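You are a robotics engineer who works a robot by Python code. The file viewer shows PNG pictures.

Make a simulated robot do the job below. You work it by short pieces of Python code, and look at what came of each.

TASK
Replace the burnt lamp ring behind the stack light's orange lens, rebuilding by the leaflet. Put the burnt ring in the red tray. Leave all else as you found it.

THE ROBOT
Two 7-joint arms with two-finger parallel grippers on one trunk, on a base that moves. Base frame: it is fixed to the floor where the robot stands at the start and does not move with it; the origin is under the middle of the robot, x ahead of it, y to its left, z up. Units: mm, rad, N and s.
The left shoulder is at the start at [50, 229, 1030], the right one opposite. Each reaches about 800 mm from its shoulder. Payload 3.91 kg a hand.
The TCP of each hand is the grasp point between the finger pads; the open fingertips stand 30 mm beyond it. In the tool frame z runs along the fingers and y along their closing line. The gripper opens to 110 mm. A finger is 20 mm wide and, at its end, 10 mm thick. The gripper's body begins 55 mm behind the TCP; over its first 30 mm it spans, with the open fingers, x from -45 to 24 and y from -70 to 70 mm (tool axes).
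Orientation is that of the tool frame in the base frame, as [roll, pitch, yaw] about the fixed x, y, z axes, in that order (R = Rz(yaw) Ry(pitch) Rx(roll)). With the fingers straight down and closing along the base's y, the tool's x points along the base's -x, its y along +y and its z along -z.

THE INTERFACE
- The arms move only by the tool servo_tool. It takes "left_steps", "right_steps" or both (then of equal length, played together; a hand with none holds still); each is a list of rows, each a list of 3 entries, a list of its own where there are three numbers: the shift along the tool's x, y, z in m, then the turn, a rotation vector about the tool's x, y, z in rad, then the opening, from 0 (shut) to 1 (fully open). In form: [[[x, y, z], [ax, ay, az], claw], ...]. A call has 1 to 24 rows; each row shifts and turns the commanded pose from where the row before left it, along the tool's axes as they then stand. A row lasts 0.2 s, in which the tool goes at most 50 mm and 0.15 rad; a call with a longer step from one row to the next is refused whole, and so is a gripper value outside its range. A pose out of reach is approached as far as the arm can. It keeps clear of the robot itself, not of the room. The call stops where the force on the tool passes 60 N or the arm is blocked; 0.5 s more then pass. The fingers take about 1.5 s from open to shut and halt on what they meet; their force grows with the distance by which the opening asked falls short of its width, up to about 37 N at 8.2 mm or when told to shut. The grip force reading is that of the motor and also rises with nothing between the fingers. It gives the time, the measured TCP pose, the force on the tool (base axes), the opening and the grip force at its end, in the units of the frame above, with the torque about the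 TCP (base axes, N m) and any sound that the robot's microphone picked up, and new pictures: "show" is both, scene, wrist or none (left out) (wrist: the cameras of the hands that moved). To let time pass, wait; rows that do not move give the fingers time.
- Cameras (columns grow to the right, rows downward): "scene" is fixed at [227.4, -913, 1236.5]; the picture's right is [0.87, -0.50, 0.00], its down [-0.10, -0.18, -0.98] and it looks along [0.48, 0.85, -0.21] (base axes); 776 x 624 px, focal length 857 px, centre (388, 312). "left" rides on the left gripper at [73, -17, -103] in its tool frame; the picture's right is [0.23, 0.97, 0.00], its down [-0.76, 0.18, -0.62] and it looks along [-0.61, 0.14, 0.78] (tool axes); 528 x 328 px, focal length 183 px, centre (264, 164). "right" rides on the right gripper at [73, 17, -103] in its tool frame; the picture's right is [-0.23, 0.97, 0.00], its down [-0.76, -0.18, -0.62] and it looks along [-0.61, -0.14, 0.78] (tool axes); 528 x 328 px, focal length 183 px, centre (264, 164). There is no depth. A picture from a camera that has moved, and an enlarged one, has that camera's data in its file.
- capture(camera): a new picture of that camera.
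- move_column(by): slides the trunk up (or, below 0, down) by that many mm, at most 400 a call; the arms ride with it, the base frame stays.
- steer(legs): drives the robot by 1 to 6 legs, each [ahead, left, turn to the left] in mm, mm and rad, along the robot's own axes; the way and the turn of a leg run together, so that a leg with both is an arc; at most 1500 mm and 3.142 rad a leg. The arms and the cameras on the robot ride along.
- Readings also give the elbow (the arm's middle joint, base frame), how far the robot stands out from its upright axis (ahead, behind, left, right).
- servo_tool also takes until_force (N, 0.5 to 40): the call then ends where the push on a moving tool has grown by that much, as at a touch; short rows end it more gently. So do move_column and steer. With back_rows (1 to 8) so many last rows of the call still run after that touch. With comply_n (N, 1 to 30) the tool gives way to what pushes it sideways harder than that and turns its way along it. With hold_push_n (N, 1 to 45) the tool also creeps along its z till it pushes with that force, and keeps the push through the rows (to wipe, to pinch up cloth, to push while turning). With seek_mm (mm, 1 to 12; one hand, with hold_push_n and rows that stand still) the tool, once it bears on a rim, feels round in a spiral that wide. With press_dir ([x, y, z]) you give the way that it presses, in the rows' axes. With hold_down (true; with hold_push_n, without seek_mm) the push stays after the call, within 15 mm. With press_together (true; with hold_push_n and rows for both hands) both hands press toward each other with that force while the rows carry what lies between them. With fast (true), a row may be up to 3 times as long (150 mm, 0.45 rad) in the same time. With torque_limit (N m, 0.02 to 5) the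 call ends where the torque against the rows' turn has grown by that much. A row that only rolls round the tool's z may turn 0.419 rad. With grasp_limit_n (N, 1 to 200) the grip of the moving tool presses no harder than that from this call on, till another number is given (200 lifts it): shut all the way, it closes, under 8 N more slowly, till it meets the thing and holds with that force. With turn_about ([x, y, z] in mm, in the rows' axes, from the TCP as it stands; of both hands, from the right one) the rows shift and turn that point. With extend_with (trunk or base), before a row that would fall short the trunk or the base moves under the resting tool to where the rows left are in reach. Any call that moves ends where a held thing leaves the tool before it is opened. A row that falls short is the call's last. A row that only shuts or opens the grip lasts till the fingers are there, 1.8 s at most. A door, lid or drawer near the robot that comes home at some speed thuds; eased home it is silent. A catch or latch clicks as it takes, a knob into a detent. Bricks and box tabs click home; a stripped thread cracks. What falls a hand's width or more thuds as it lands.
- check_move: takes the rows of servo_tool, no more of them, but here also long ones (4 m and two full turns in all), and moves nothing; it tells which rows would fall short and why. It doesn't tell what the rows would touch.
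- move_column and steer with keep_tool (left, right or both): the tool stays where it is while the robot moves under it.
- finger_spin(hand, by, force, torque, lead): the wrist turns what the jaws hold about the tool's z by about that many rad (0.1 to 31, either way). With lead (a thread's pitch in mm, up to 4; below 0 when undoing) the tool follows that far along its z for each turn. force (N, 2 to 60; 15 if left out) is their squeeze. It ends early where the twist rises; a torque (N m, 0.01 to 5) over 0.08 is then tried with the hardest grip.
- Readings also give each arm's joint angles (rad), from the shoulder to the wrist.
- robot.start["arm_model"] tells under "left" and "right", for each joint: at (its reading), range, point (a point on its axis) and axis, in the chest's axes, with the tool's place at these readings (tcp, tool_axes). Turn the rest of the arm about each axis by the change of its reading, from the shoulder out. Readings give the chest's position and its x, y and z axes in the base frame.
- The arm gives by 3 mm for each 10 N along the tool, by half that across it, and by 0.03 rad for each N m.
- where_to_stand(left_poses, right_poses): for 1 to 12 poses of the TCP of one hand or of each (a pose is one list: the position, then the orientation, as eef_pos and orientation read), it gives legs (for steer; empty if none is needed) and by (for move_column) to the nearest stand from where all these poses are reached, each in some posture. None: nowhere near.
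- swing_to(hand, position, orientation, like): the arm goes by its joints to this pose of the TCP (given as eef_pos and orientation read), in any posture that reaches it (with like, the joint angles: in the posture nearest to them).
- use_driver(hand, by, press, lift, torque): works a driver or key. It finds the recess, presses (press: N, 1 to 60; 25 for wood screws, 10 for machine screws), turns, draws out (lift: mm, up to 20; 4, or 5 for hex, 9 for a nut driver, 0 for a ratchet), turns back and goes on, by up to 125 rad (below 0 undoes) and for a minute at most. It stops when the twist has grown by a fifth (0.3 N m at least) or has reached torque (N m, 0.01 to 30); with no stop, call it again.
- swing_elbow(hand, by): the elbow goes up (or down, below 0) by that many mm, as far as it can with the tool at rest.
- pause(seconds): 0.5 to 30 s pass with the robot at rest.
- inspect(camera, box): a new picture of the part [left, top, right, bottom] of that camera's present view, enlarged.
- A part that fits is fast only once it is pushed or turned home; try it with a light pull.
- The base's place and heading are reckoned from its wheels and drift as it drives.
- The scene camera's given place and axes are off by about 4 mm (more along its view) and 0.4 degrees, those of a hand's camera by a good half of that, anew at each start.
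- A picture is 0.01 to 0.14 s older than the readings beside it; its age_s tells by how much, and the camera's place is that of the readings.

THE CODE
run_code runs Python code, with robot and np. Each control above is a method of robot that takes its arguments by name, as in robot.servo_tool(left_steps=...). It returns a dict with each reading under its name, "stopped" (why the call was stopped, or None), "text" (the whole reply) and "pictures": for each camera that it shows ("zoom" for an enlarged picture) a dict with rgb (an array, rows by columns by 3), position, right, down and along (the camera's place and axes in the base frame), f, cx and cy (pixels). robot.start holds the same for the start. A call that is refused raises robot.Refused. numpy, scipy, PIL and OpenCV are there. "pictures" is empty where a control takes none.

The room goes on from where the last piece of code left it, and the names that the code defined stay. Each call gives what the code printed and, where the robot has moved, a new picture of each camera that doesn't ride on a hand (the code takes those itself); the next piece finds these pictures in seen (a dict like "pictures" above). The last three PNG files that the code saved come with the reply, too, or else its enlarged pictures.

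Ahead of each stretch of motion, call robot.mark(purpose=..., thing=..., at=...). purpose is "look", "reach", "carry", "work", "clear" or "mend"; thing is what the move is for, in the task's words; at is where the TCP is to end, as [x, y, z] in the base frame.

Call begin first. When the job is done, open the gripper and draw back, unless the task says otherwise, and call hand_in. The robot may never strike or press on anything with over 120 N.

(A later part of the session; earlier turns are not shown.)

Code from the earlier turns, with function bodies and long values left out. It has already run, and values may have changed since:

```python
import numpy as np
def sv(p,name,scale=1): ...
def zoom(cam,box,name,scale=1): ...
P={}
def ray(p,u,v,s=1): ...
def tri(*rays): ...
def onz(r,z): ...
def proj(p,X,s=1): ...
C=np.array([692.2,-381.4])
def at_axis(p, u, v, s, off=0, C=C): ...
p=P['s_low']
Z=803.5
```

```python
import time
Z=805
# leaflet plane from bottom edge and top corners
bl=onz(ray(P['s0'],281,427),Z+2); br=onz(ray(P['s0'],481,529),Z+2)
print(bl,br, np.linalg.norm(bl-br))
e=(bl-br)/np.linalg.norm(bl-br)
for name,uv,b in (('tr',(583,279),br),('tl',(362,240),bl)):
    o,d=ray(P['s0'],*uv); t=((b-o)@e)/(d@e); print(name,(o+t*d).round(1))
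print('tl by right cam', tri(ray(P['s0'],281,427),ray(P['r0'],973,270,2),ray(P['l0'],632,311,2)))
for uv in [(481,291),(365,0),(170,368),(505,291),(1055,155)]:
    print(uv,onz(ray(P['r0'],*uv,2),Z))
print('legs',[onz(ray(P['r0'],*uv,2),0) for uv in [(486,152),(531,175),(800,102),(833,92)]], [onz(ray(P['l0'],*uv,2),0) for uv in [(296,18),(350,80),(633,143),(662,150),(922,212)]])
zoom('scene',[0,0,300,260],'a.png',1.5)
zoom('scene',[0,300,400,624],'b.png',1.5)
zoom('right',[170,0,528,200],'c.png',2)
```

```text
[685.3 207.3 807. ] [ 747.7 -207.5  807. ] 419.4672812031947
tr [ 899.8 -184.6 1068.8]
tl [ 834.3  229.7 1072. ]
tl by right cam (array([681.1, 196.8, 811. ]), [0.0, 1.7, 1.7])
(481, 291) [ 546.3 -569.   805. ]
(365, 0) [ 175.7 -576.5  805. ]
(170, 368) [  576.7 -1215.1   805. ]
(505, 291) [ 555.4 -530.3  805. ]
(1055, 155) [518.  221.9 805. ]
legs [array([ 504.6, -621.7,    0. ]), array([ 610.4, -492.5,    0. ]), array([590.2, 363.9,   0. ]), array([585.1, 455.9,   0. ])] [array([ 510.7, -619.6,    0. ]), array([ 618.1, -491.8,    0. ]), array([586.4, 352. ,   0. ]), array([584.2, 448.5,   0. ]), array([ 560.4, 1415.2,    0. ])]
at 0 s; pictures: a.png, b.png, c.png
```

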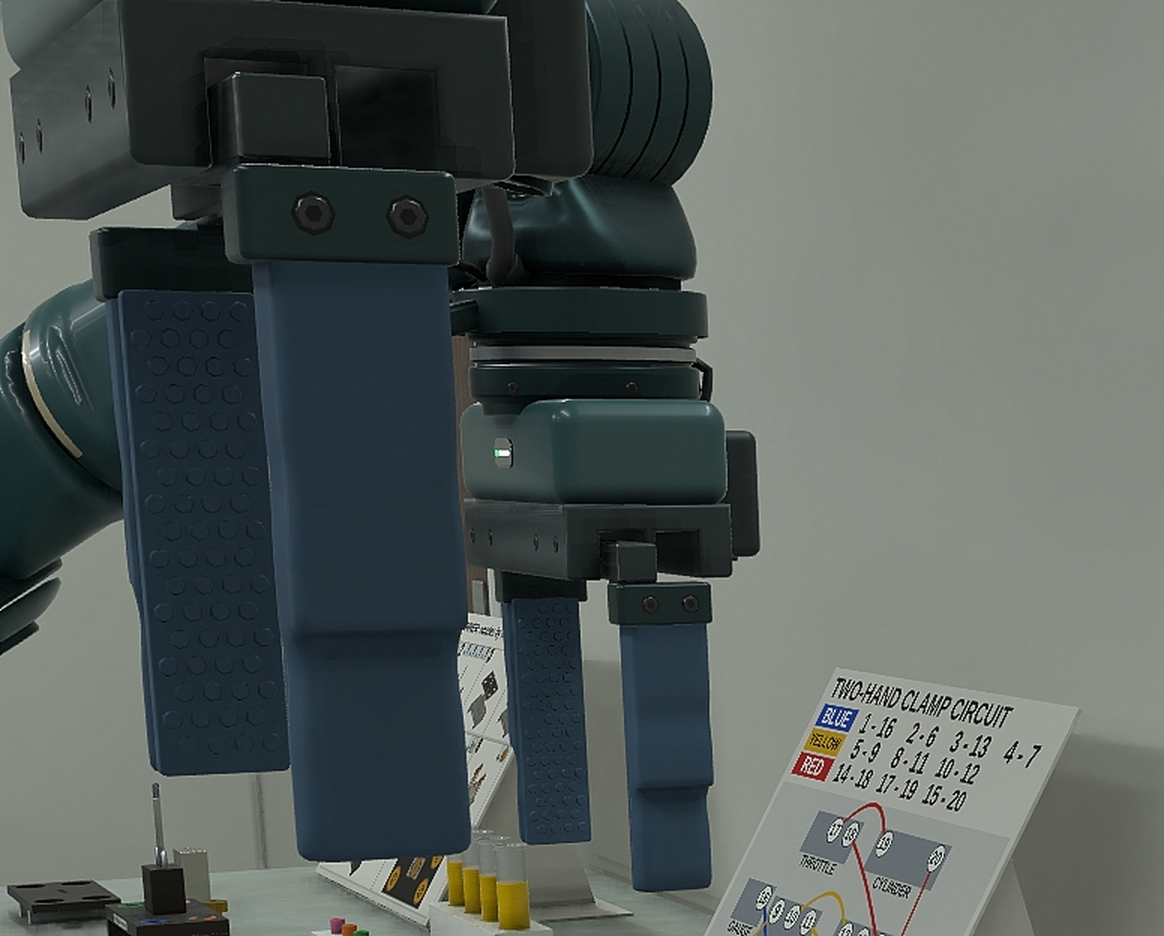

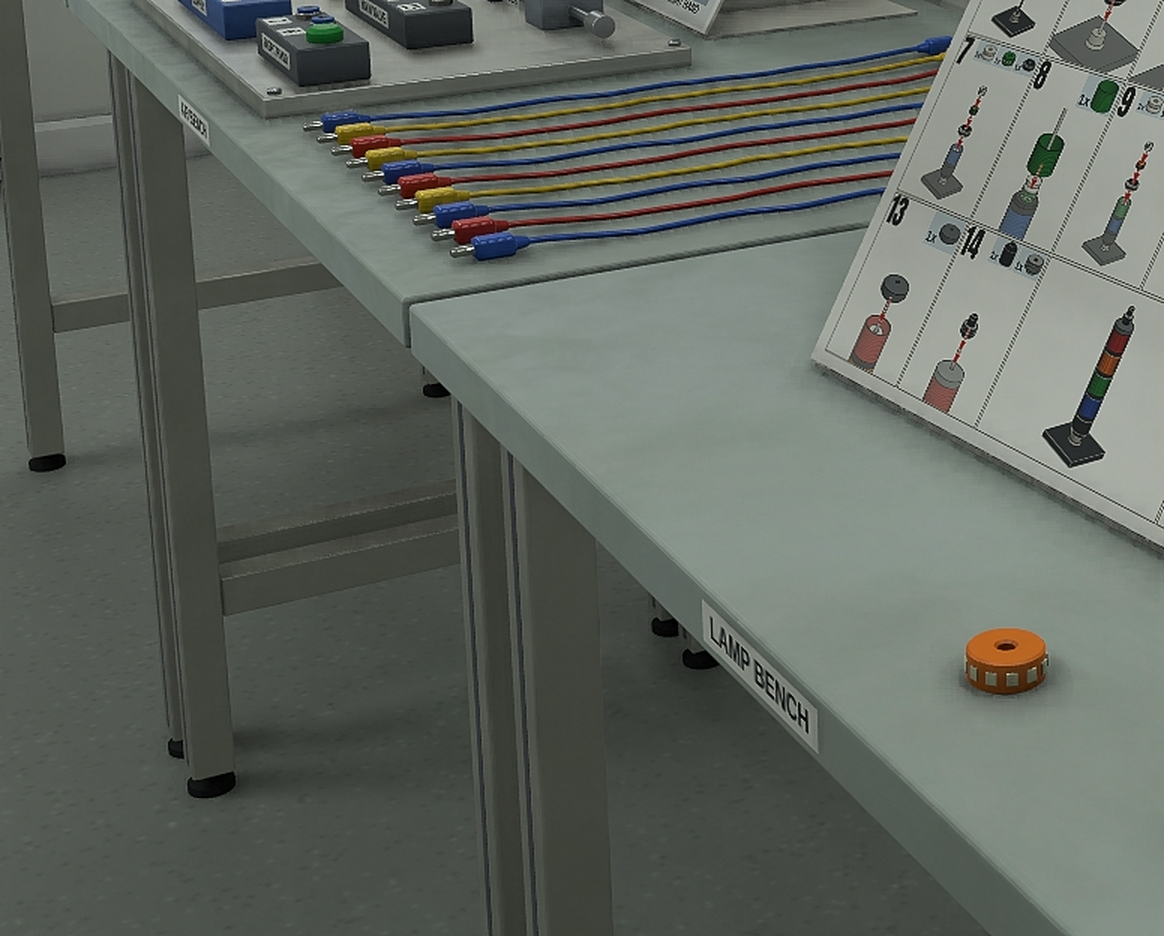

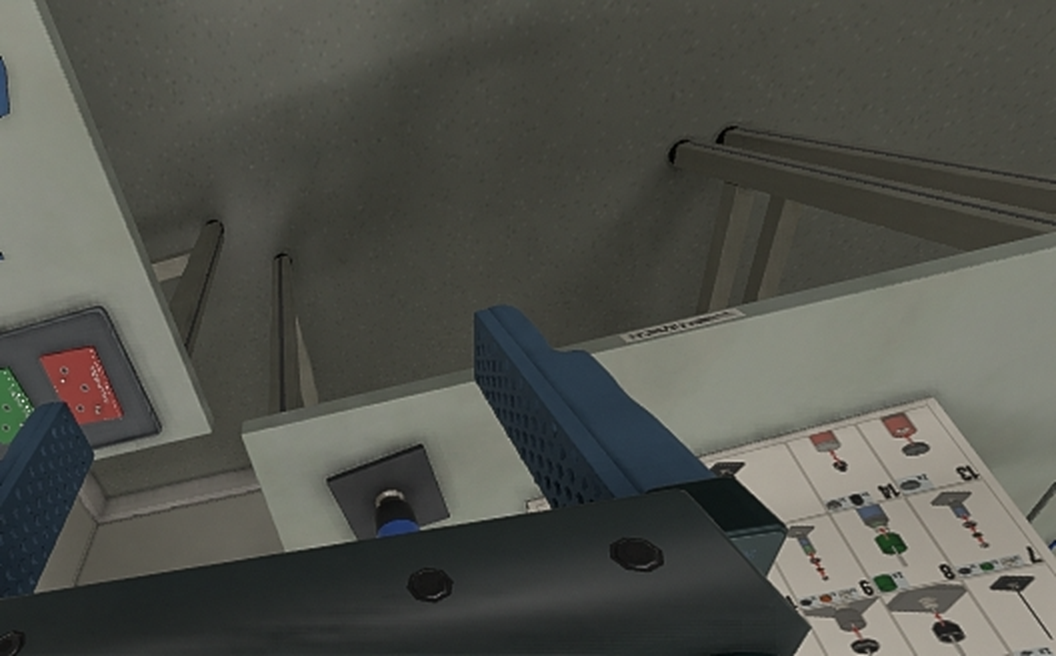

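```python
from scipy.spatial.transform import Rotation as Rot
from scipy.optimize import least_squares
AM=robot.start['arm_model']
def rodr(a,t):
    K=np.array([[0,-a[2],a[1]],[a[2],0,-a[0]],[-a[1],a[0],0]])
    return np.eye(3)+np.sin(t)*K+(1-np.cos(t))*K@K
MOD={h:dict(at=np.array(m['at']),pt=np.array(m['point']),ax=np.array(m['axis'])/np.linalg.norm(m['axis'],axis=1)[:,None],tcp=np.array(m['tcp']),R=np.array(m['tool_axes']).T,lim=np.array(m['range'])) for h,m in AM.items()}
def fk(h,q):
    m=MOD[h]; R=np.eye(3); t=np.zeros(3); pts=[]; axs=[]
    for i in range(7):
        pts.append(R@m['pt'][i]+t); axs.append(R@m['ax'][i])
        Ri=rodr(m['ax'][i],q[i]-m['at'][i]); ti=m['pt'][i]-Ri@m['pt'][i]
        t=R@ti+t; R=R@Ri
    return R@m['tcp']+t,R@m['R'],np.array(pts),np.array(axs)
def Rz(a): return rodr([0,0,1],a)
def Ry(a): return rodr([0,1,0],a)
def Rx(a): return rodr([1,0,0],a)
def toolR(yaw,tilt,camtop=True):
    # fingers lean toward heading 'yaw' by 'tilt' from straight down
    R0=np.diag([1.,-1,-1]) if camtop else np.diag([-1.,1,-1])
    return Rz(yaw)@Ry(-tilt)@R0
def rpy(R): return Rot.from_matrix(R).as_euler('xyz')
def Rof(o): return Rot.from_euler('xyz',o).as_matrix()
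print(toolR(0,np.pi/4).round(2))
for h in ('left','right'):
    p,R,pts,_=fk(h,MOD[h]['at']); print(h,np.linalg.norm(pts[3]-pts[1]),np.linalg.norm(pts[5]-pts[3]),np.linalg.norm(p-pts[5]))
    print(max(np.linalg.norm(fk(h,np.r_[MOD[h]['at'][:3],q4,MOD[h]['at'][4:]])[2][5]-pts[1]) for q4 in np.linspace(0.035,2.5,50)))
for R in (toolR(0,0),toolR(0,np.pi/4),toolR(0,0.5)):
    r=robot.where_to_stand(left_poses=[[1040,-60,835,*rpy(R)]]); print('L',r['text'])
    r=robot.where_to_stand(right_poses=[[1040,-60,835,*rpy(R)]]); print('R',r['text'])
```

```text
[[ 0.71  0.    0.71]
 [ 0.   -1.    0.  ]
 [ 0.71  0.   -0.71]]
left 310.622874238199 300.6125912199953 190.00005263157166
611.2339251026881
right 310.6326769675077 300.742647457922 190.0001052631287
611.3737210727692
L legs: [[300.0, -150.0, 0.0], [0.0, 0.0, -1.047]]
by: 0.0
R legs: [[300.0, 0.0, 0.0], [0.0, 0.0, 1.047]]
by: 0.0
L legs: [[375.0, -225.0, 0.0]]
by: 0.0
R legs: [[375.0, 75.0, 0.0]]
by: 0.0
L legs: [[375.0, -150.0, 0.0], [0.0, 0.0, -0.262]]
by: 0.0
R legs: [[375.0, 75.0, 0.0], [0.0, 0.0, 0.262]]
by: 0.0
at 0 s; pictures: scene
```

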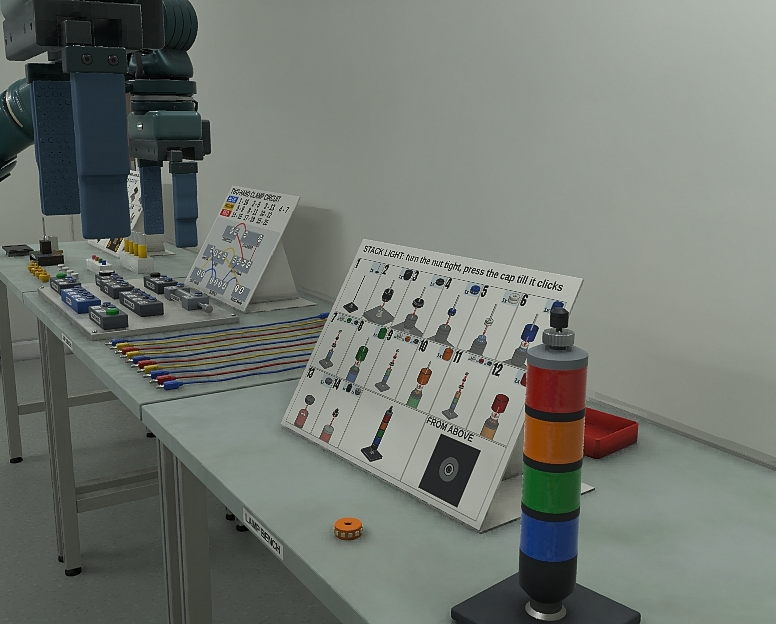

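```python
S=robot.start
def pose(h,s=None):
    s=s or S
    return np.array(s[h+'_eef_pos'],float),Rof(s[h+'_orientation'])
def relrow(p0,R0,p1,R1,claw):
    return [list(map(float,R0.T@(np.asarray(p1)-p0)/1000)),list(map(float,Rot.from_matrix(R0.T@R1).as_rotvec())),float(claw)]
p0,R0=pose('right')
for z in (800,650):
    wp=[np.array([420,-250,z]),np.array([400,0,z])]+[np.array([x,0,z]) for x in (350,300,275,250,225,200,175,150,125,100)]
    rows=[];pp=p0
    for w in wp:
        rows.append(relrow(pp,R0,w,R0,1)); pp=w
    r=robot.check_move(right_steps=rows); print(z,r['text'])
print(r.keys())
```

```text
800 right hand would fall short: row 2, 3, 4, 5, 6, 7, 8, 9, 10, 11, 12 (row 2: joint 1, 2 at its end (1 is at the shoulder); short by 142.0 mm and 0.0 rad; no clear posture reaches the last pose from here; it does with the base -200.0 mm ahead and 0.0 to the left; with extend_with the robot looks for a place from which the rows are in reach)
650 right hand would fall short: row 1, 2, 3, 4, 5, 6, 7, 8, 9, 10, 11, 12 (row 1: joint 1, 2 at its end (1 is at the shoulder); short by 36.0 mm and 0.0 rad; no clear posture reaches the last pose from here; it does with the base -141.0 mm ahead and 141.0 to the left; with extend_with the robot looks for a place from which the rows are in reach)
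dict_keys(['stopped', 'text', 'right hand would fall short', 'pictures'])
at 0 s; pictures: scene
```

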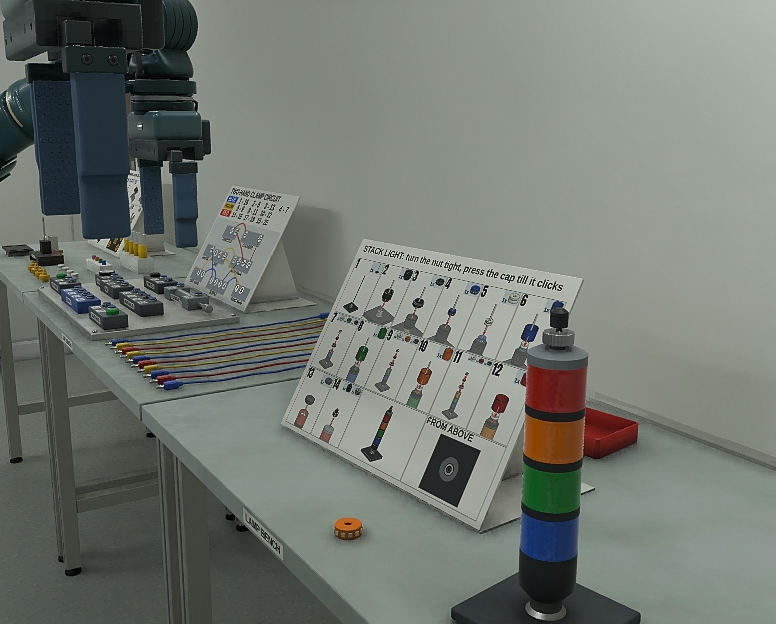

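```python
p0,R0=pose('left')
for z in (800,680):
    wp=[np.array([420,100,z]),np.array([400,50,z])]+[np.array([x,50,z]) for x in (350,300,275,250,225,200,175,150,125,100)]
    rows=[];pp=p0
    for w in wp:
        rows.append(relrow(pp,R0,w,R0,1)); pp=w
    r=robot.check_move(left_steps=rows); print(z,r['text'])
# hand pointing back at the trunk
for z in (790,900):
  for x in (250,200,170,140,110,80):
    R1=toolR(np.pi+0.5,1.2,True)
    for ct in (True,False):
        R1=toolR(np.pi+0.5,1.1,ct)
        r=robot.check_move(left_steps=[relrow(p0,R0,[x,0,z],R1,0)])
        print(z,x,ct,r['text'][:260])
```

```text
800 left hand would fall short: row 7, 8, 9, 10, 11, 12 (row 7: the arm would meet the robot's body; short by 5.0 mm and 0.0 rad; no clear posture reaches the last pose from here; it does with the base -141.0 mm ahead and 141.0 to the left; with extend_with the robot looks for a place from which the rows are in reach)
680 left hand would fall short: row 8, 9, 10, 11, 12 (row 8: the arm would meet the robot's body; short by 7.0 mm and 0.0 rad; no clear posture reaches the last pose from here; it does with the base -141.0 mm ahead and 141.0 to the left; with extend_with the robot looks for a place from which the rows are in reach)
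790 250 True every row is in reach
790 250 False left hand would fall short: row 1 (row 1: joint 7 at its end (1 is at the shoulder); short by 188.0 mm and 1.239 rad; another posture of the arm reaches the last pose; with extend_with the robot looks for a place from which the rows are in reach)
790 200 True every row is in reach
790 200 False left hand would fall short: row 1 (row 1: joint 7 at its end (1 is at the shoulder); short by 189.0 mm and 1.134 rad; another posture of the arm reaches the last pose; with extend_with the robot looks for a place from which the rows are in reach)
790 170 True every row is in reach
790 170 False left hand would fall short: row 1 (row 1: joint 7 at its end (1 is at the shoulder); short by 188.0 mm and 1.1 rad; another posture of the arm reaches the last pose; with extend_with the robot looks for a place from which the rows are in reach)
790 140 True left hand would fall short: row 1 (row 1: the arm would meet the robot's body; short by 34.0 mm and 0.087 rad; no clear posture reaches the last pose from here; it does with the base -71.0 mm ahead and 71.0 to the left; it does with the tool turned by [0.209, 
790 140 False left hand would fall short: row 1 (row 1: joint 7 at its end (1 is at the shoulder); short by 190.0 mm and 1.047 rad; no clear posture reaches the last pose from here; it does with the base -71.0 mm ahead and 71.0 to the left; it does with the tool turned by [
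790 110 True left hand would fall short: row 1 (row 1: the arm would meet the robot's body; short by 70.0 mm and 0.157 rad; no clear posture reaches the last pose from here; it does with the base -71.0 mm ahead and 71.0 to the left; with extend_with the robot looks for a p
790 110 False left hand would fall short: row 1 (row 1: joint 7 at its end (1 is at the shoulder); short by 189.0 mm and 0.995 rad; no clear posture reaches the last pose from here; it does with the base -71.0 mm ahead and 71.0 to the left; with extend_with the robot looks 
790 80 True left hand would fall short: row 1 (row 1: the arm would meet the robot's body; short by 112.0 mm and 0.244 rad; no clear posture reaches the last pose from here; it does with the base -100.0 mm ahead and 0.0 to the left; with extend_with the robot looks for a 
790 80 False left hand would fall short: row 1 (row 1: joint 7 at its end (1 is at the shoulder); short by 187.0 mm and 0.96 rad; no clear posture reaches the last pose from here; it does with the base -100.0 mm ahead and 0.0 to the left; with extend_with the robot looks f
900 250 True every row is in reach
900 250 False left hand would fall short: row 1 (row 1: joint 6, 7 at its end (1 is at the shoulder); short by 132.0 mm and 1.065 rad; another posture of the arm reaches the last pose; with extend_with the robot looks for a place from which the rows are in reach)
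900 200 True every row is in reach
900 200 False left hand would fall short: row 1 (row 1: joint 6, 7 at its end (1 is at the shoulder); short by 130.0 mm and 0.96 rad; another posture of the arm reaches the last pose; with extend_with the robot looks for a place from which the rows are in reach)
900 170 True left hand would fall short: row 1 (row 1: the arm would meet the robot's body; short by 21.0 mm and 0.07 rad; the last pose is in reach with the trunk moved by 50.0 mm; with extend_with the robot looks for a place from which the rows are in reach)
900 170 False left hand would fall short: row 1 (row 1: joint 6, 7 at its end (1 is at the shoulder); short by 129.0 mm and 0.89 rad; the last pose is in reach with the trunk moved by 50.0 mm; with extend_with the robot looks for a place from which the rows are in reach)
900 140 True left hand would fall short: row 1 (row 1: the arm would meet the robot's body; short by 55.0 mm and 0.157 rad; no clear posture reaches the last pose from here; it does with the base -71.0 mm ahead and 71.0 to the left; with extend_with the robot looks for a p
900 140 False left hand would fall short: row 1 (row 1: joint 6, 7 at its end (1 is at the shoulder); short by 124.0 mm and 0.82 rad; no clear posture reaches the last pose from here; it does with the base -71.0 mm ahead and 71.0 to the left; with extend_with the robot look
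900 110 True left hand would fall short: row 1 (row 1: the arm would meet the robot's body; short by 86.0 mm and 0.244 rad; no clear posture reaches the last pose from here; it does with the base -100.0 mm ahead and 0.0 to the left; with extend_with the robot looks for a p
900 110 False left hand would fall short: row 1 (row 1: joint 6, 7 at its end (1 is at the shoulder); short by 123.0 mm and 0.75 rad; no clear posture reaches the last pose from here; it does with the base -100.0 mm ahead and 0.0 to the left; with extend_with the robot look
900 80 True left hand would fall short: row 1 (row 1: the arm would meet the robot's body; short by 120.0 mm and 0.314 rad; no clear posture reaches the last pose from here; it does with the base -100.0 mm ahead and 0.0 to the left and the trunk moved by 150.0; with exten
900 80 False left hand would fall short: row 1 (row 1: the arm would meet the robot's body; short by 156.0 mm and 0.908 rad; no clear posture reaches the last pose from here; it does with the base -100.0 mm ahead and 0.0 to the left and the trunk moved by 150.0; with exten
at 0 s; pictures: scene
```

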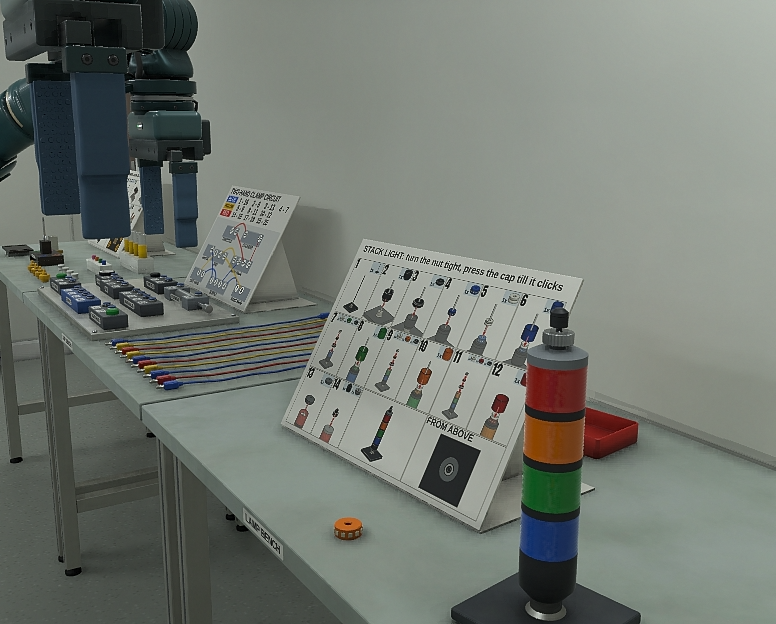

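```python
def ik(h,pc,Rc,q0,it=80,qref=None):
    m=MOD[h]; q=np.array(q0,float); lo,hi=m['lim'][:,0]+0.03,m['lim'][:,1]-0.03
    for k in range(it):
        p,R,pts,axs=fk(h,q)
        e=np.r_[(pc-p)/300,Rot.from_matrix(Rc@R.T).as_rotvec()]
        if np.linalg.norm(e)<1e-3: return q,True
        J=np.vstack([np.cross(axs,p-pts).T/300,axs.T])
        dq=J.T@np.linalg.solve(J@J.T+1e-3*np.eye(6),e)
        n=np.abs(dq).max()
        if n>0.4: dq*=0.4/n
        q=np.clip(q+dq,lo,hi)
    return q,False
# leaflet prism
Lb=np.array([747.7,-207.5,805]); Le=np.array([-0.150,0.9887,0]); Ln=np.array([0.9887,0.150,0])
TRI=np.array([[0,0],[154,265],[192,0]])
def d_leaf(X):
    X=np.atleast_2d(X)-Lb; a=X@Ln; b=X[:,2]; c=X@Le
    Q=np.stack([a,b],1); d=np.full(len(Q),1e9); ins=np.ones(len(Q),bool)
    for i in range(3):
        A,B=TRI[i],TRI[(i+1)%3]; t=np.clip((Q-A)@(B-A)/((B-A)@(B-A)),0,1)
        d=np.minimum(d,np.linalg.norm(Q-A-t[:,None]*(B-A),axis=1))
        ins&=((B-A)[0]*(Q-A)[:,1]-(B-A)[1]*(Q-A)[:,0])<=0
    d=np.where(ins,0,d); dc=np.maximum(0,np.maximum(-c,c-420))
    return np.hypot(d,dc)
def d_light(X,top=1092):
    X=np.atleast_2d(X); return np.hypot(np.maximum(0,np.linalg.norm(X[:,:2]-C,axis=1)-25),np.maximum(0,X[:,2]-top))
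def d_table(X):
    X=np.atleast_2d(X); return np.minimum(np.hypot(np.maximum(0,548-X[:,0]),np.maximum(0,X[:,2]-805)),np.hypot(np.maximum(0,X[:,1]+570),np.maximum(0,X[:,2]-805)))
def spheres(h,q,st):
    p,R,pts,_=fk(h,q); Rb=Rz(st[2]); o=np.array([st[0],st[1],st[3]])
    X=[];r=[]
    for a,b,ra in ((pts[1],pts[3],55),(pts[3],pts[5],50),(pts[5],p-R[:,2]*100,48)):
        for t in np.linspace(0,1,8): X.append(a+(b-a)*t); r.append(ra)
    for y in (-45,0,45): X.append(p+R@np.array([-10,y,-75])); r.append(35)
    X.append(p+R@np.array([73,0,-108])); r.append(25)
    return np.array(X)@Rb.T+o,np.array(r)
def tochest(st,p,R):
    Rb=Rz(st[2]); return Rb.T@(np.asarray(p,float)-np.array([st[0],st[1],st[3]])),Rb.T@R
rng=np.random.default_rng(0)
def best(h,st,p,R,n=8,light=True):
    pc,Rc=tochest(st,p,R); out=None
    if np.linalg.norm(pc-190*Rc[:,2]-MOD[h]['pt'][1])>606: return None
    for k in range(n):
        lim=MOD[h]['lim']; q0=rng.uniform(lim[:,0]*0.7,lim[:,1]*0.7); q0[0]=rng.uniform(0.5,2); q0[1]=rng.uniform(0,1)
        q,ok=ik(h,pc,Rc,q0,40)
        if not ok: continue
        X,r=spheres(h,q,st); c=min((d_leaf(X)-r).min(),(d_table(X)-r).min()+10,(d_light(X)-r).min() if light else 999)
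        if out is None or c>out[0]: out=(round(c,1),q.round(2))
    return out
t0=time.time()
T=[1045,-65,848]
for h,sts in (('left',[(350,-180,-0.8),(350,-180,-1.2),(360,-180,-0.4)]),('right',[(350,0,0.8),(350,-100,0.8),(350,-100,1.2),(360,-100,0.4),(300,-100,1.2)])):
  for s in sts:
    res=[]
    for sz in (1080,1180,1270):
      for yaw,tilt in ((0,0),(0,0.3),(0.8,0.5),(0.8,0.87),(1.3,0.87)):
        b=best(h,(*s,sz),T,toolR(yaw,tilt),3)
        if b: res.append((b[0],sz,yaw,tilt,b[1]))
    res.sort(key=lambda x:-x[0]); print(h,s,res[:2])
print(time.time()-t0)
```

```text
left (350, -180, -0.8) [(np.float64(50.3), 1270, 0, 0, array([ 1.49,  1.12, -2.42,  1.05, -1.03,  0.78,  0.52])), (np.float64(35.8), 1180, 0, 0, array([ 1.83,  0.42,  2.43,  1.26,  0.88,  0.81, -0.48]))]
left (350, -180, -1.2) [(np.float64(61.0), 1270, 0, 0, array([ 0.99,  1.68, -2.08,  1.21,  2.24, -0.64, -2.78])), (np.float64(42.3), 1080, 0, 0, array([ 2.94,  0.91,  1.89,  1.51, -0.08,  0.71, -0.11]))]
left (360, -180, -0.4) [(np.float64(-0.3), 1270, 0, 0, array([ 1.23,  0.47, -1.86,  0.49, -1.32,  1.1 ,  0.4 ])), (np.float64(-5.2), 1270, 0, 0.3, array([ 1.33,  0.68, -2.03,  1.  , -1.68,  0.75,  0.91]))]
right (350, 0, 0.8) [(np.float64(44.9), 1270, 0, 0, array([ 1.54,  0.37,  2.54,  1.03,  0.97,  0.77, -0.36])), (np.float64(41.0), 1180, 0, 0, array([ 1.82,  0.34,  2.48,  1.24,  0.83,  0.8 , -0.35]))]
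right (350, -100, 0.8) [(np.float64(30.6), 1270, 0, 0, array([ 1.49,  0.22,  2.54,  0.87,  0.9 ,  0.84, -0.07])), (np.float64(25.0), 1270, 1.3, 0.87, array([ 0.81,  1.13, -1.53,  1.06, -0.11,  0.45, -1.81]))]
right (350, -100, 1.2) [(np.float64(55.1), 1270, 0, 0, array([ 1.62,  1.44, -2.54,  1.22, -1.14,  0.73,  0.78])), (np.float64(39.6), 1080, 0, 0, array([ 2.81,  0.92,  2.4 ,  1.52,  2.64, -0.77, -2.64]))]
right (360, -100, 0.4) [(np.float64(9.4), 1270, 1.3, 0.87, array([ 1.01,  0.47, -1.49,  0.55,  2.53, -0.68,  1.59])), (np.float64(-16.6), 1180, 1.3, 0.87, array([ 0.71,  0.11,  0.26,  0.97, -2.42,  1.34, -1.23]))]
right (300, -100, 1.2) [(np.float64(27.1), 1180, 0, 0, array([ 1.79,  0.7 ,  2.32,  1.13,  0.91,  0.9 , -0.32])), (np.float64(26.6), 1270, 0, 0, array([ 0.91,  1.36, -1.68,  0.89, -1.14,  0.91,  0.59]))]
5.835664749145508
at 0 s; pictures: none, as the robot has not moved
```

```python
def ik2(h,pc,Rc,q0,it=60,g=0.15):
    m=MOD[h]; q=np.array(q0,float); lo,hi=m['lim'][:,0],m['lim'][:,1]; mid=(lo+hi)/2; half=(hi-lo)/2
    for k in range(it):
        p,R,pts,axs=fk(h,q)
        e=np.r_[(pc-p)/300,Rot.from_matrix(Rc@R.T).as_rotvec()]
        J=np.vstack([np.cross(axs,p-pts).T/300,axs.T])
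        Ji=J.T@np.linalg.inv(J@J.T+1e-4*np.eye(6))
        u=(q-mid)/half
        dq=Ji@e+((np.eye(7)-Ji@J)@(-g*u**5*3) if k<it-6 else 0)
        n=np.abs(dq).max()
        if n>0.3: dq*=0.3/n
        q=np.clip(q+dq,lo+0.01,hi-0.01)
    return q,np.linalg.norm(e)<3e-3,float(np.minimum(q-lo,hi-q).min())
TD=toolR(0,0); TL=toolR(0,np.radians(50))
keys=[('rodTDhi',[692,-381,1140],TD),('rodTDlo',[692,-381,1045],TD),('parkTD1',[700,-280,836],TD),('parkTD2',[660,25,836],TD),('rodTLhi',[675,-381,1130],TL),('rodTLlo',[675,-381,995],TL),('parkTL1',[593,-270,832],TL),('parkTL2',[593,-70,832],TL)]
for st in [(170,-130,0,1200),(170,-130,0,1130),(170,-60,0,1200),(210,-100,0,1200),(170,-100,0,1250)]:
    print(st); q=np.array([1.4,0.8,0.8,1.3,0,1.0,0])
    for n,p,R in keys:
        q,ok,mg=ik2('right',*tochest(st,p,R),q,80)
        X,r=spheres('right',q,st)
        print('  ',n,ok,round(mg,2),q.round(2),'elbow',X[7].round(),'clr',(d_light(X)-r)[:20].min().round())
```

```text
(170, -130, 0, 1200)
   rodTDhi False 0.01 [ 2.33 -0.39  2.39  1.42  0.83  1.34 -0.58] elbow [ 442. -253. 1390.] clr 149.0
   rodTDlo False 0.01 [ 2.2  -0.39  2.46  1.5   0.91  1.12 -0.63] elbow [ 465. -252. 1358.] clr 54.0
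   parkTD1 False 0.01 [ 1.76 -0.39  2.56  1.29  1.01  0.77 -0.42] elbow [ 509. -251. 1238.] clr -48.0
   parkTD2 False 0.01 [ 2.34 -0.39  2.56  2.5   2.55  0.42 -0.53] elbow [ 440. -251. 1391.] clr 190.0
   rodTLhi False 0.01 [ 2.66 -0.39  2.56  2.23  2.19  0.67 -1.87] elbow [ 369. -251. 1450.] clr 158.0
   rodTLlo False 0.01 [ 2.22 -0.39  2.56  2.21  2.73  0.87 -2.26] elbow [ 462. -251. 1363.] clr 93.0
   parkTL1 False 0.01 [ 1.77 -0.39  2.56  2.31  2.85  1.1  -2.43] elbow [ 508. -251. 1240.] clr 157.0
   parkTL2 False 0.01 [ 1.78 -0.39  2.56  2.5   2.85  0.87 -1.61] elbow [ 508. -251. 1244.] clr 181.0
(170, -130, 0, 1130)
   rodTDhi False 0.01 [ 2.37 -0.39  2.29  1.29  0.82  1.54 -0.55] elbow [ 433. -255. 1330.] clr 149.0
   rodTDlo False 0.01 [ 2.3  -0.39  2.42  1.45  0.84  1.28 -0.59] elbow [ 447. -253. 1314.] clr 54.0
   parkTD1 False 0.01 [ 1.96 -0.39  2.56  1.43  0.97  0.85 -0.43] elbow [ 495. -251. 1225.] clr -50.0
   parkTD2 False 0.01 [ 2.56 -0.39  2.56  2.39  1.87  0.53 -0.31] elbow [ 393. -251. 1364.] clr 146.0
   rodTLhi False 0.01 [ 2.83 -0.39  2.56  2.15  1.79  0.63 -1.52] elbow [ 324. -251. 1402.] clr 154.0
   rodTLlo False 0.01 [ 2.46 -0.39  2.56  2.25  2.49  0.76 -2.1 ] elbow [ 416. -251. 1345.] clr 96.0
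   parkTL1 False 0.01 [ 2.   -0.39  2.56  2.5   2.85  1.09 -2.29] elbow [ 492. -251. 1235.] clr 174.0
   parkTL2 False 0.01 [ 2.05 -0.39  2.56  2.5   2.85  0.93 -1.83] elbow [ 486. -251. 1248.] clr 178.0
(170, -60, 0, 1200)
   rodTDhi False 0.01 [ 2.17 -0.39  2.11  1.37  0.97  1.44 -0.77] elbow [ 467. -187. 1357.] clr 151.0
   rodTDlo False 0.01 [ 2.04 -0.39  2.18  1.46  1.08  1.25 -0.83] elbow [ 487. -186. 1321.] clr 56.0
   parkTD1 False 0.01 [ 1.68 -0.39  2.4   1.31  1.21  0.86 -0.64] elbow [ 512. -183. 1216.] clr -18.0
   parkTD2 False 0.01 [ 2.15 -0.39  2.56  1.95  1.33  0.5  -0.21] elbow [ 472. -181. 1346.] clr 32.0
   rodTLhi False 0.01 [ 2.54 -0.39  2.49  2.14  2.07  0.81 -1.9 ] elbow [ 399. -182. 1430.] clr 125.0
   rodTLlo False 0.01 [ 2.1  -0.39  2.49  2.12  2.55  0.99 -2.19] elbow [ 480. -182. 1333.] clr 62.0
   parkTL1 False 0.01 [ 1.7  -0.39  2.56  2.19  2.85  1.17 -2.51] elbow [ 511. -181. 1221.] clr 148.0
   parkTL2 False 0.01 [ 1.81 -0.39  2.56  2.5   2.85  0.97 -1.94] elbow [ 506. -181. 1254.] clr 204.0
(210, -100, 0, 1200)
   rodTDhi False 0.01 [ 2.42 -0.39  2.42  1.6   0.79  1.27 -0.69] elbow [ 463. -223. 1410.] clr 148.0
   rodTDlo False 0.01 [ 2.27 -0.39  2.48  1.68  0.91  1.05 -0.76] elbow [ 492. -222. 1376.] clr 54.0
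   parkTD1 False 0.01 [ 1.83 -0.39  2.56  1.53  1.15  0.69 -0.65] elbow [ 545. -221. 1259.] clr -50.0
   parkTD2 False 0.01 [ 2.35 -0.39  2.56  2.5   2.63  0.43 -0.81] elbow [ 479. -221. 1392.] clr 144.0
   rodTLhi False 0.01 [ 2.71 -0.39  2.56  2.33  2.17  0.74 -1.99] elbow [ 398. -221. 1457.] clr 140.0
   rodTLlo False 0.01 [ 2.21 -0.39  2.56  2.31  2.69  1.01 -2.32] elbow [ 504. -221. 1359.] clr 73.0
   parkTL1 False 0.01 [ 1.72 -0.39  2.56  2.36  2.85  1.25 -2.52] elbow [ 550. -221. 1227.] clr 135.0
   parkTL2 False 0.01 [ 1.84 -0.39  2.56  2.5   2.85  1.05 -2.1 ] elbow [ 545. -221. 1260.] clr 155.0
(170, -100, 0, 1250)
   rodTDhi False 0.01 [ 2.21 -0.39  2.32  1.46  0.93  1.26 -0.69] elbow [ 463. -224. 1412.] clr 149.0
   rodTDlo False 0.01 [ 2.03 -0.39  2.35  1.5   1.05  1.09 -0.75] elbow [ 488. -224. 1368.] clr 55.0
   parkTD1 False 0.01 [ 1.55 -0.39  2.4   1.19  1.2   0.8  -0.52] elbow [ 511. -223. 1230.] clr -37.0
   parkTD2 False 0.01 [ 2.14 -0.39  2.56  2.09  1.51  0.33 -0.18] elbow [ 474. -221. 1393.] clr 85.0
   rodTLhi False 0.01 [ 2.47 -0.39  2.56  2.2   2.36  0.78 -2.07] elbow [ 415. -221. 1466.] clr 140.0
   rodTLlo False 0.01 [ 2.01 -0.39  2.56  2.1   2.78  0.97 -2.3 ] elbow [ 491. -221. 1358.] clr 68.0
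   parkTL1 False 0.01 [ 1.58 -0.39  2.56  2.08  2.85  1.12 -2.55] elbow [ 511. -221. 1236.] clr 148.0
   parkTL2 False 0.01 [ 1.61 -0.39  2.56  2.5   2.85  0.79 -1.42] elbow [ 511. -221. 1244.] clr 200.0
at 0 s; pictures: none, as the robot has not moved
```

```python
def branches(h,st,p,R,n=25):
    out=[]
    for k in range(n):
        lim=MOD[h]['lim']; q0=rng.uniform(lim[:,0]*0.8,lim[:,1]*0.8)
        q,ok=ik(h,*tochest(st,p,R),q0,40)
        if not ok: continue
        q,ok,mg=ik2(h,*tochest(st,p,R),q,50,0.05)
        if ok and not any(np.abs(q-o[1]).max()<0.4 for o in out): out.append((mg,q))
    out.sort(key=lambda x:-x[0]); return out
st=(170,-100,0,1200)
for n,p,R in keys:
    print(n)
    for mg,q in branches('right',st,p,R,14)[:4]:
        X,r=spheres('right',q,st); print('   ',round(mg,2),q.round(2),'elbow',X[7].round(),'clr',(d_light(X)-r)[:20].min().round())
```

```text
rodTDhi
    0.3 [ 1.96  0.78 -1.76  1.4  -1.31  1.7   0.61] elbow [ 437. -534. 1286.] clr 151.0
rodTDlo
    0.4 [ 1.68  0.84 -1.62  1.49 -1.5   1.61  0.65] elbow [ 441. -546. 1222.] clr 56.0
    0.37 [ 1.63  0.84 -1.55  1.49  1.61 -1.64 -2.49] elbow [ 442. -546. 1214.] clr 56.0
parkTD1
    0.7 [ 1.24  0.53 -1.6   1.28 -1.79  1.3   0.78] elbow [ 482. -469. 1110.] clr -3.0
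    0.58 [ 1.1   0.52 -1.36  1.28  1.19 -1.42 -2.4 ] elbow [ 470. -467. 1077.] clr 0.0
parkTD2
    0.08 [ 1.22 -0.32 -1.65  0.65 -1.8   1.33  1.01] elbow [ 490. -212. 1101.] clr 184.0
rodTLhi
    0.33 [-0.5   2.19  0.48  2.18  1.02 -0.77 -1.74] elbow [ 325. -576. 1356.] clr 125.0
    0.33 [ 1.23  1.17 -0.99  2.18  0.9  -1.34 -2.19] elbow [ 352. -608. 1165.] clr 125.0
    0.33 [-0.54  2.15  0.54  2.18 -2.12  0.81  1.36] elbow [ 326. -583. 1343.] clr 125.0
    0.33 [ 1.18  1.15 -0.93  2.18 -2.25  1.36  0.94] elbow [ 354. -606. 1158.] clr 125.0
rodTLlo
    0.36 [ 0.65  1.1  -0.8   2.15  0.51 -1.15 -2.15] elbow [ 324. -599. 1086.] clr 60.0
    0.36 [ 1.15  1.21 -1.39  2.15  0.52 -1.04 -1.93] elbow [ 339. -612. 1150.] clr 60.0
    0.26 [-0.89  2.28  0.4   2.15  0.37 -0.75 -1.18] elbow [ 392. -560. 1317.] clr 60.0
    0.24 [ 1.04  1.2  -1.27  2.15 -2.62  1.06  1.17] elbow [ 336. -611. 1139.] clr 60.0
parkTL1
    0.42 [ 0.21  0.72 -0.94  2.09 -0.21 -1.18 -1.96] elbow [ 283. -522.  965.] clr 169.0
    0.42 [ 0.58  0.84 -1.38  2.09 -0.16 -1.23 -1.65] elbow [ 346. -546. 1017.] clr 169.0
    0.01 [-0.3  -0.39  0.03  2.09 -0.15 -0.9   2.86] elbow [ 154. -211.  920.] clr 169.0
parkTL2
    0.49 [ 0.3   0.09 -1.1   1.74 -0.47 -1.41 -2.02] elbow [ 320. -338.  906.] clr 280.0
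    0.26 [-0.01 -0.14 -0.77  1.74  2.43  1.18  0.78] elbow [ 232. -271.  895.] clr 306.0
at 0 s; pictures: none, as the robot has not moved
```

```python
st=(180,-70,0,1200)
TN=toolR(0,0,False)
def show(h,n,p,R,st=st,k=14):
    print(h,n)
    for mg,q in branches(h,st,p,R,k)[:4]:
        X,r=spheres(h,q,st); print('   ',round(mg,2),q.round(2),'elbow',X[7].round(),'clr',(d_light(X)-r)[:22].min().round(),(d_leaf(X)-r).min().round())
show('left','wait',[590,230,1010],toolR(-0.5,0.87))
show('left','ring',[681,-368,992],toolR(-0.87,0.87))
show('left','ringhi',[681,-368,1130],toolR(-0.87,0.87))
show('left','plate',[635,-325,835],toolR(-0.8,0.87))
show('right','over',[692,-381,1180],TN)
show('right','cap',[712,-198,836],TN)
show('right','lens',[680,-22,856],TN)
show('right','div',[658,-258,832],TL)
```

```text
left wait
    0.19 [-0.01  1.82 -0.4   2.32  0.86 -0.3  -2.4 ] elbow [ 249.  461. 1270.] clr 610.0 213.0
    0.19 [ 0.57  1.68 -0.89  2.32 -2.08  0.44  0.46] elbow [ 231.  469. 1222.] clr 610.0 213.0
    0.19 [ 1.12  1.66 -1.42  2.32 -2.05  0.49  0.4 ] elbow [ 225.  470. 1206.] clr 610.0 213.0
    0.19 [-0.18  0.83  0.31  2.32 -2.05  1.21 -0.08] elbow [211. 392. 995.] clr 610.0 213.0
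left ring
left ringhi
left plate
right over
    0.21 [ 2.03  0.83 -1.74  1.36  1.84 -1.8   0.54] elbow [ 432. -514. 1297.] clr 166.0 275.0
    0.15 [-0.8   2.42  0.87  1.36  2.13 -1.57  0.44] elbow [ 413. -493. 1359.] clr 166.0 275.0
right cap
    0.69 [ 1.24  0.41 -1.6   1.22 -1.81  1.32 -2.29] elbow [ 507. -403. 1105.] clr 42.0 33.0
    0.67 [ 1.22  0.41 -1.57  1.22  1.31 -1.34  0.85] elbow [ 505. -403. 1100.] clr 43.0 33.0
    0.18 [ 0.67  0.04 -0.41  1.22  0.29 -1.83  0.38] elbow [ 436. -303.  968.] clr 89.0 33.0
right lens
    0.38 [ 1.3  -0.02 -1.68  1.03 -1.75  1.35 -2.05] elbow [ 528. -272. 1116.] clr 119.0 48.0
    0.35 [ 1.05 -0.05 -1.22  1.03  0.94 -1.59  0.99] elbow [ 501. -263. 1052.] clr 145.0 48.0
right div
    0.57 [ 0.3   0.69 -0.87  1.95 -0.08 -1.08 -2.06] elbow [ 315. -485.  966.] clr 107.0 132.0
    0.57 [ 0.82  0.84 -1.53  1.95 -0.02 -1.1  -1.59] elbow [ 393. -517. 1050.] clr 107.0 132.0
    0.02 [-0.09 -0.38  0.14  1.95 -0.12 -0.94  2.81] elbow [ 224. -186.  911.] clr 107.0 132.0
at 0 s; pictures: none, as the robot has not moved
```

```python
A50=np.radians(50)
def track(h,st,seq,q):
    out=[]
    for n,p,R in seq:
        q,ok,mg=ik2(h,*tochest(st,p,R),q,70,0.05)
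        X,r=spheres(h,q,st)
        out.append((n,ok,round(mg,2),q.round(2),int((d_light(X)-r)[:22].min())))
    return out
for st in [(200,-130,0,1200),(200,-130,-0.15,1200),(180,-180,0,1200),(200,-150,-0.1,1150)]:
    print(st)
    y=0.15
    TLy=toolR(y,A50)
    seq=[('over',[692,-381,1150],TN),('nut',[692,-381,1090],TN),('parkcap',[592,-420,836],TN)]
    for o in track('right',st,seq,[2.03,0.83,-1.74,1.36,1.84,-1.8,0.54]): print('  R',*o)
    seq=[('hi',[675,-384,1130],TLy),('lo',[675,-384,992],TLy),('lid',[683,-262,832],TLy),('ring',[661,-62,832],TLy),('div',[595,-72,832],TLy),('ol',[595,-275,845],TLy)]
    for o in track('right',st,seq,[1.23,1.17,-0.99,2.18,0.9,-1.34,-2.19]): print('  R',*o)
    TLl=toolR(-0.95,A50)
    for n,p in (('lo',[682,-367,992]),('hi',[682,-367,1120]),('plate',[635,-325,835])):
        b=branches('left',st,p,TLl,8); print('  L',n,[(round(m,2),q.round(2)) for m,q in b[:2]])
```

```text
(200, -130, 0, 1200)
  R over True 0.29 [ 1.99  0.8  -1.73  1.55  1.86 -1.72  0.75] 135
  R nut True 0.37 [ 1.84  0.84 -1.69  1.62  1.75 -1.64  0.78] 75
  R parkcap True 0.62 [ 1.04  1.08 -1.5   1.9   1.2  -1.28  0.86] 32
  R hi True 0.23 [ 1.44  1.26 -1.22  2.29  1.   -1.21 -2.2 ] 100
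  R lo True 0.26 [ 1.11  1.25 -1.39  2.26  0.52 -0.97 -1.99] 40
  R lid True 0.61 [ 0.77  0.73 -1.45  1.9  -0.01 -1.05 -1.75] 75
  R ring True 0.53 [ 0.74  0.13 -1.48  1.59 -0.1  -1.34 -1.75] 151
  R div True 0.55 [ 0.55  0.17 -1.44  1.79 -0.27 -1.46 -1.81] 197
  R ol True 0.32 [ 0.51  0.85 -1.35  2.19 -0.18 -1.19 -1.77] 140
  L lo [(0.3, array([ 1.34, -0.1 , -1.58,  1.36, -2.35,  0.81,  0.75])), (0.28, array([ 1.52, -0.12, -1.79,  1.36,  0.88, -0.67, -2.2 ]))]
  L hi [(0.3, array([ 1.66, -0.1 , -1.54,  1.4 , -2.02,  0.89,  0.73]))]
  L plate [(0.01, array([ 0.16, -0.39, -0.59,  1.4 ,  0.08, -0.93,  2.73]))]
(200, -130, -0.15, 1200)
  R over True 0.31 [ 1.94  0.56 -1.71  1.37  1.87 -1.69  0.66] 135
  R nut True 0.39 [ 1.81  0.59 -1.69  1.45  1.77 -1.62  0.7 ] 75
  R parkcap True 0.68 [ 1.12  0.86 -1.55  1.76  1.22 -1.32  0.79] 32
  R hi True 0.35 [ 1.56  1.03 -1.38  2.16  1.   -1.16 -2.21] 100
  R lo True 0.38 [ 1.27  1.02 -1.53  2.13  0.56 -0.95 -2.03] 40
  R lid True 0.73 [ 0.87  0.56 -1.54  1.78  0.05 -1.   -1.81] 75
  R ring True 0.39 [ 0.78 -0.02 -1.54  1.47 -0.07 -1.25 -1.79] 175
  R div True 0.46 [ 0.62  0.06 -1.52  1.69 -0.22 -1.39 -1.83] 217
  R ol True 0.41 [ 0.66  0.72 -1.46  2.1  -0.1  -1.15 -1.83] 140
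  L lo [(0.47, array([ 1.52,  0.07, -1.79,  1.52,  0.77, -0.75, -2.06])), (0.44, array([ 1.37,  0.09, -1.61,  1.53, -2.42,  0.86,  0.92]))]
  L hi [(0.5, array([ 1.68,  0.09, -1.56,  1.56, -2.09,  0.94,  0.87]))]
  L plate [(0.55, array([ 1.14,  0.15, -1.86,  1.54,  0.24, -0.72, -1.88])), (0.04, array([ 0.09, -0.36, -0.46,  1.54,  0.04, -0.96,  2.72]))]
(180, -180, 0, 1200)
  R over True 0.31 [ 1.96  0.65 -1.72  1.45  1.87 -1.7   0.8 ] 135
  R nut True 0.39 [ 1.82  0.68 -1.69  1.52  1.76 -1.62  0.83] 75
  R parkcap True 0.67 [ 1.1   0.93 -1.54  1.84  1.2  -1.32  0.96] 32
  R hi True 0.29 [ 1.56  1.06 -1.36  2.23  0.94 -1.27 -2.07] 100
  R lo True 0.32 [ 1.21  1.06 -1.47  2.2   0.49 -1.09 -1.91] 40
  R lid True 0.73 [ 0.83  0.56 -1.49  1.78  0.02 -1.1  -1.74] 75
  R ring True 0.36 [ 0.8  -0.04 -1.5   1.37 -0.06 -1.29 -1.73] 158
  R div True 0.41 [ 0.64  0.01 -1.48  1.59 -0.21 -1.44 -1.76] 195
  R ol True 0.42 [ 0.6   0.67 -1.4   2.09 -0.14 -1.28 -1.78] 140
  L lo [(0.44, array([ 1.46,  0.04, -1.71,  1.46,  0.88, -0.69, -2.33]))]
  L hi [(0.46, array([ 1.69,  0.06, -1.57,  1.49,  1.18, -0.84, -2.46]))]
  L plate [(0.09, array([ 0.16, -0.31, -0.51,  1.49,  0.2 , -0.99,  2.64]))]
(200, -150, -0.1, 1150)
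  R over True 0.24 [ 2.06  0.56 -1.73  1.34  1.95 -1.76  0.69] 135
  R nut True 0.33 [ 1.93  0.61 -1.71  1.45  1.86 -1.68  0.74] 75
  R parkcap True 0.61 [ 1.25  0.93 -1.58  1.9   1.3  -1.38  0.9 ] 32
  R hi True 0.35 [ 1.71  1.02 -1.36  2.16  1.12 -1.27 -2.18] 100
  R lo True 0.29 [ 1.39  1.06 -1.5   2.22  0.69 -1.07 -2.02] 40
  R lid True 0.59 [ 0.97  0.59 -1.54  1.92  0.14 -1.15 -1.79] 75
  R ring True 0.38 [ 0.91 -0.02 -1.56  1.57  0.06 -1.4  -1.74] 138
  R div True 0.43 [ 0.76  0.03 -1.55  1.78 -0.09 -1.56 -1.77] 171
  R ol True 0.27 [ 0.77  0.72 -1.47  2.24 -0.01 -1.33 -1.81] 140
  L lo [(0.49, array([ 1.38,  0.09, -1.48,  1.58, -2.33,  0.96,  0.78]))]
  L hi [(0.49, array([ 1.75,  0.09, -1.49,  1.54, -1.95,  0.98,  0.77])), (0.49, array([ 1.92,  0.08, -1.68,  1.54,  1.31, -0.82, -2.31]))]
  L plate [(0.61, array([ 1.11,  0.21, -1.68,  1.67,  0.37, -0.82, -2.12])), (0.05, array([ 0.12, -0.35, -0.51,  1.67,  0.06, -1.13,  2.75]))]
at 0 s; pictures: none, as the robot has not moved
```

```python
def brief(r,h=None):
    global S
    if 'left_eef_pos' in r: S=r
    ks=['stopped','time']
    for hh in ([h] if h else ['left','right']):
        ks+=[hh+'_'+k for k in ('eef_pos','orientation','ft_force','ft_torque','width','finger_force','joint angles','elbow')]
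    ks+=['chest position']
    known=set(robot.start.keys())
    print(' | '.join(f"{k.replace('right_','R ').replace('left_','L ')}={r[k]}" for k in ks+[k for k in r if k not in known] if k in r))
    return r
st=(200,-130,-0.15,1200)
Wp,WR=np.array([590,150,1040.]),toolR(-0.7,A50)
b=branches('left',st,Wp,WR,20)
for m,q in b: print(round(m,2),q.round(2),spheres('left',q,st)[0][7].round())
q,ok,mg=ik2('left',*tochest(st,Wp,WR),[1.2,1.2,-1.6,2.2,0.8,-0.6,-2.2],60,0.03); print(q.round(2),ok,mg,spheres('left',q,st)[0][7].round())
qLw=q
robot.mark(purpose='reach',thing='stack light',at=[692,-381,1180])
r=brief(robot.move_column(by=170))
pc,Rc=tochest(st,Wp,WR)
cp=np.array(r['chest position']); 
robot.mark(purpose='clear',thing='stack light',at=list(map(float,cp+pc)))
r=brief(robot.swing_to(hand='left',position=list(map(float,cp+pc)),orientation=list(map(float,rpy(Rc))),like=list(map(float,qLw))),'left')
P['l1']=robot.capture(camera='left')['pictures']['left']; sv(P['l1'],'a.png',2)
```

```text
0.09 [-0.26  0.6   0.73  2.42  1.32 -1.54  2.83] [262. 281. 957.]
0.09 [ 0.49  2.11 -0.97  2.42  2.27 -0.11  2.42] [ 266.  369. 1334.]
0.09 [ 0.16  2.27 -0.8   2.42 -1.93 -0.19  0.42] [ 304.  335. 1389.]
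0.09 [-0.49  0.79  0.76  2.42 -1.75  1.29 -0.26] [ 234.  329. 1009.]
0.09 [ 1.21  1.99 -1.47  2.42 -1.48  0.45 -0.21] [ 229.  392. 1240.]
0.09 [ 0.44  2.14 -0.94  2.42 -0.56  0.08 -1.02] [ 271.  364. 1343.]
[ 1.55  1.99 -1.72  2.42  1.6  -0.59 -2.99] False 0.009999999999999787 [ 221.  393. 1199.]
stopped=None | time=2.6 | L eef_pos=[480.2, -4.6, 1311.9] | L orientation=[3.141, -0.001, -3.141] | L ft_force=[-0.2, -0.6, 0.3] | L ft_torque=[-0.04, 0.01, 0.02] | L width=110.2 | L finger_force=0.1 | L joint angles=[2.136, -0.017, -1.463, 0.819, -1.19, 2.011, -2.185] | L elbow=[311.3, 202.1, 1367.5] | R eef_pos=[315.8, -436.6, 1380.8] | R orientation=[3.14, 0.0, 3.141] | R ft_force=[-0.5, -0.9, -0.1] | R ft_torque=[0.02, 0.02, 0.0] | R width=109.9 | R finger_force=0.1 | R joint angles=[0.086, 2.393, 0.279, 1.347, 2.375, -2.009, 0.052] | R elbow=[52.1, -435.2, 1427.8] | chest position=[0.5, 0.1, 1198.8]
stopped=None | time=7.4 | L eef_pos=[344.6, 335.8, 1039.5] | L orientation=[3.14, -0.875, -0.55] | L ft_force=[0.0, -1.1, 0.3] | L ft_torque=[-0.02, -0.05, 0.01] | L width=110.2 | L finger_force=0.0 | L joint angles=[0.386, 2.15, -0.911, 2.421, -0.086, 0.073, -1.482] | L elbow=[2.3, 498.6, 1350.4] | chest position=[0.4, 0.4, 1198.4]
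at 7 s; pictures: scene, a.png
```

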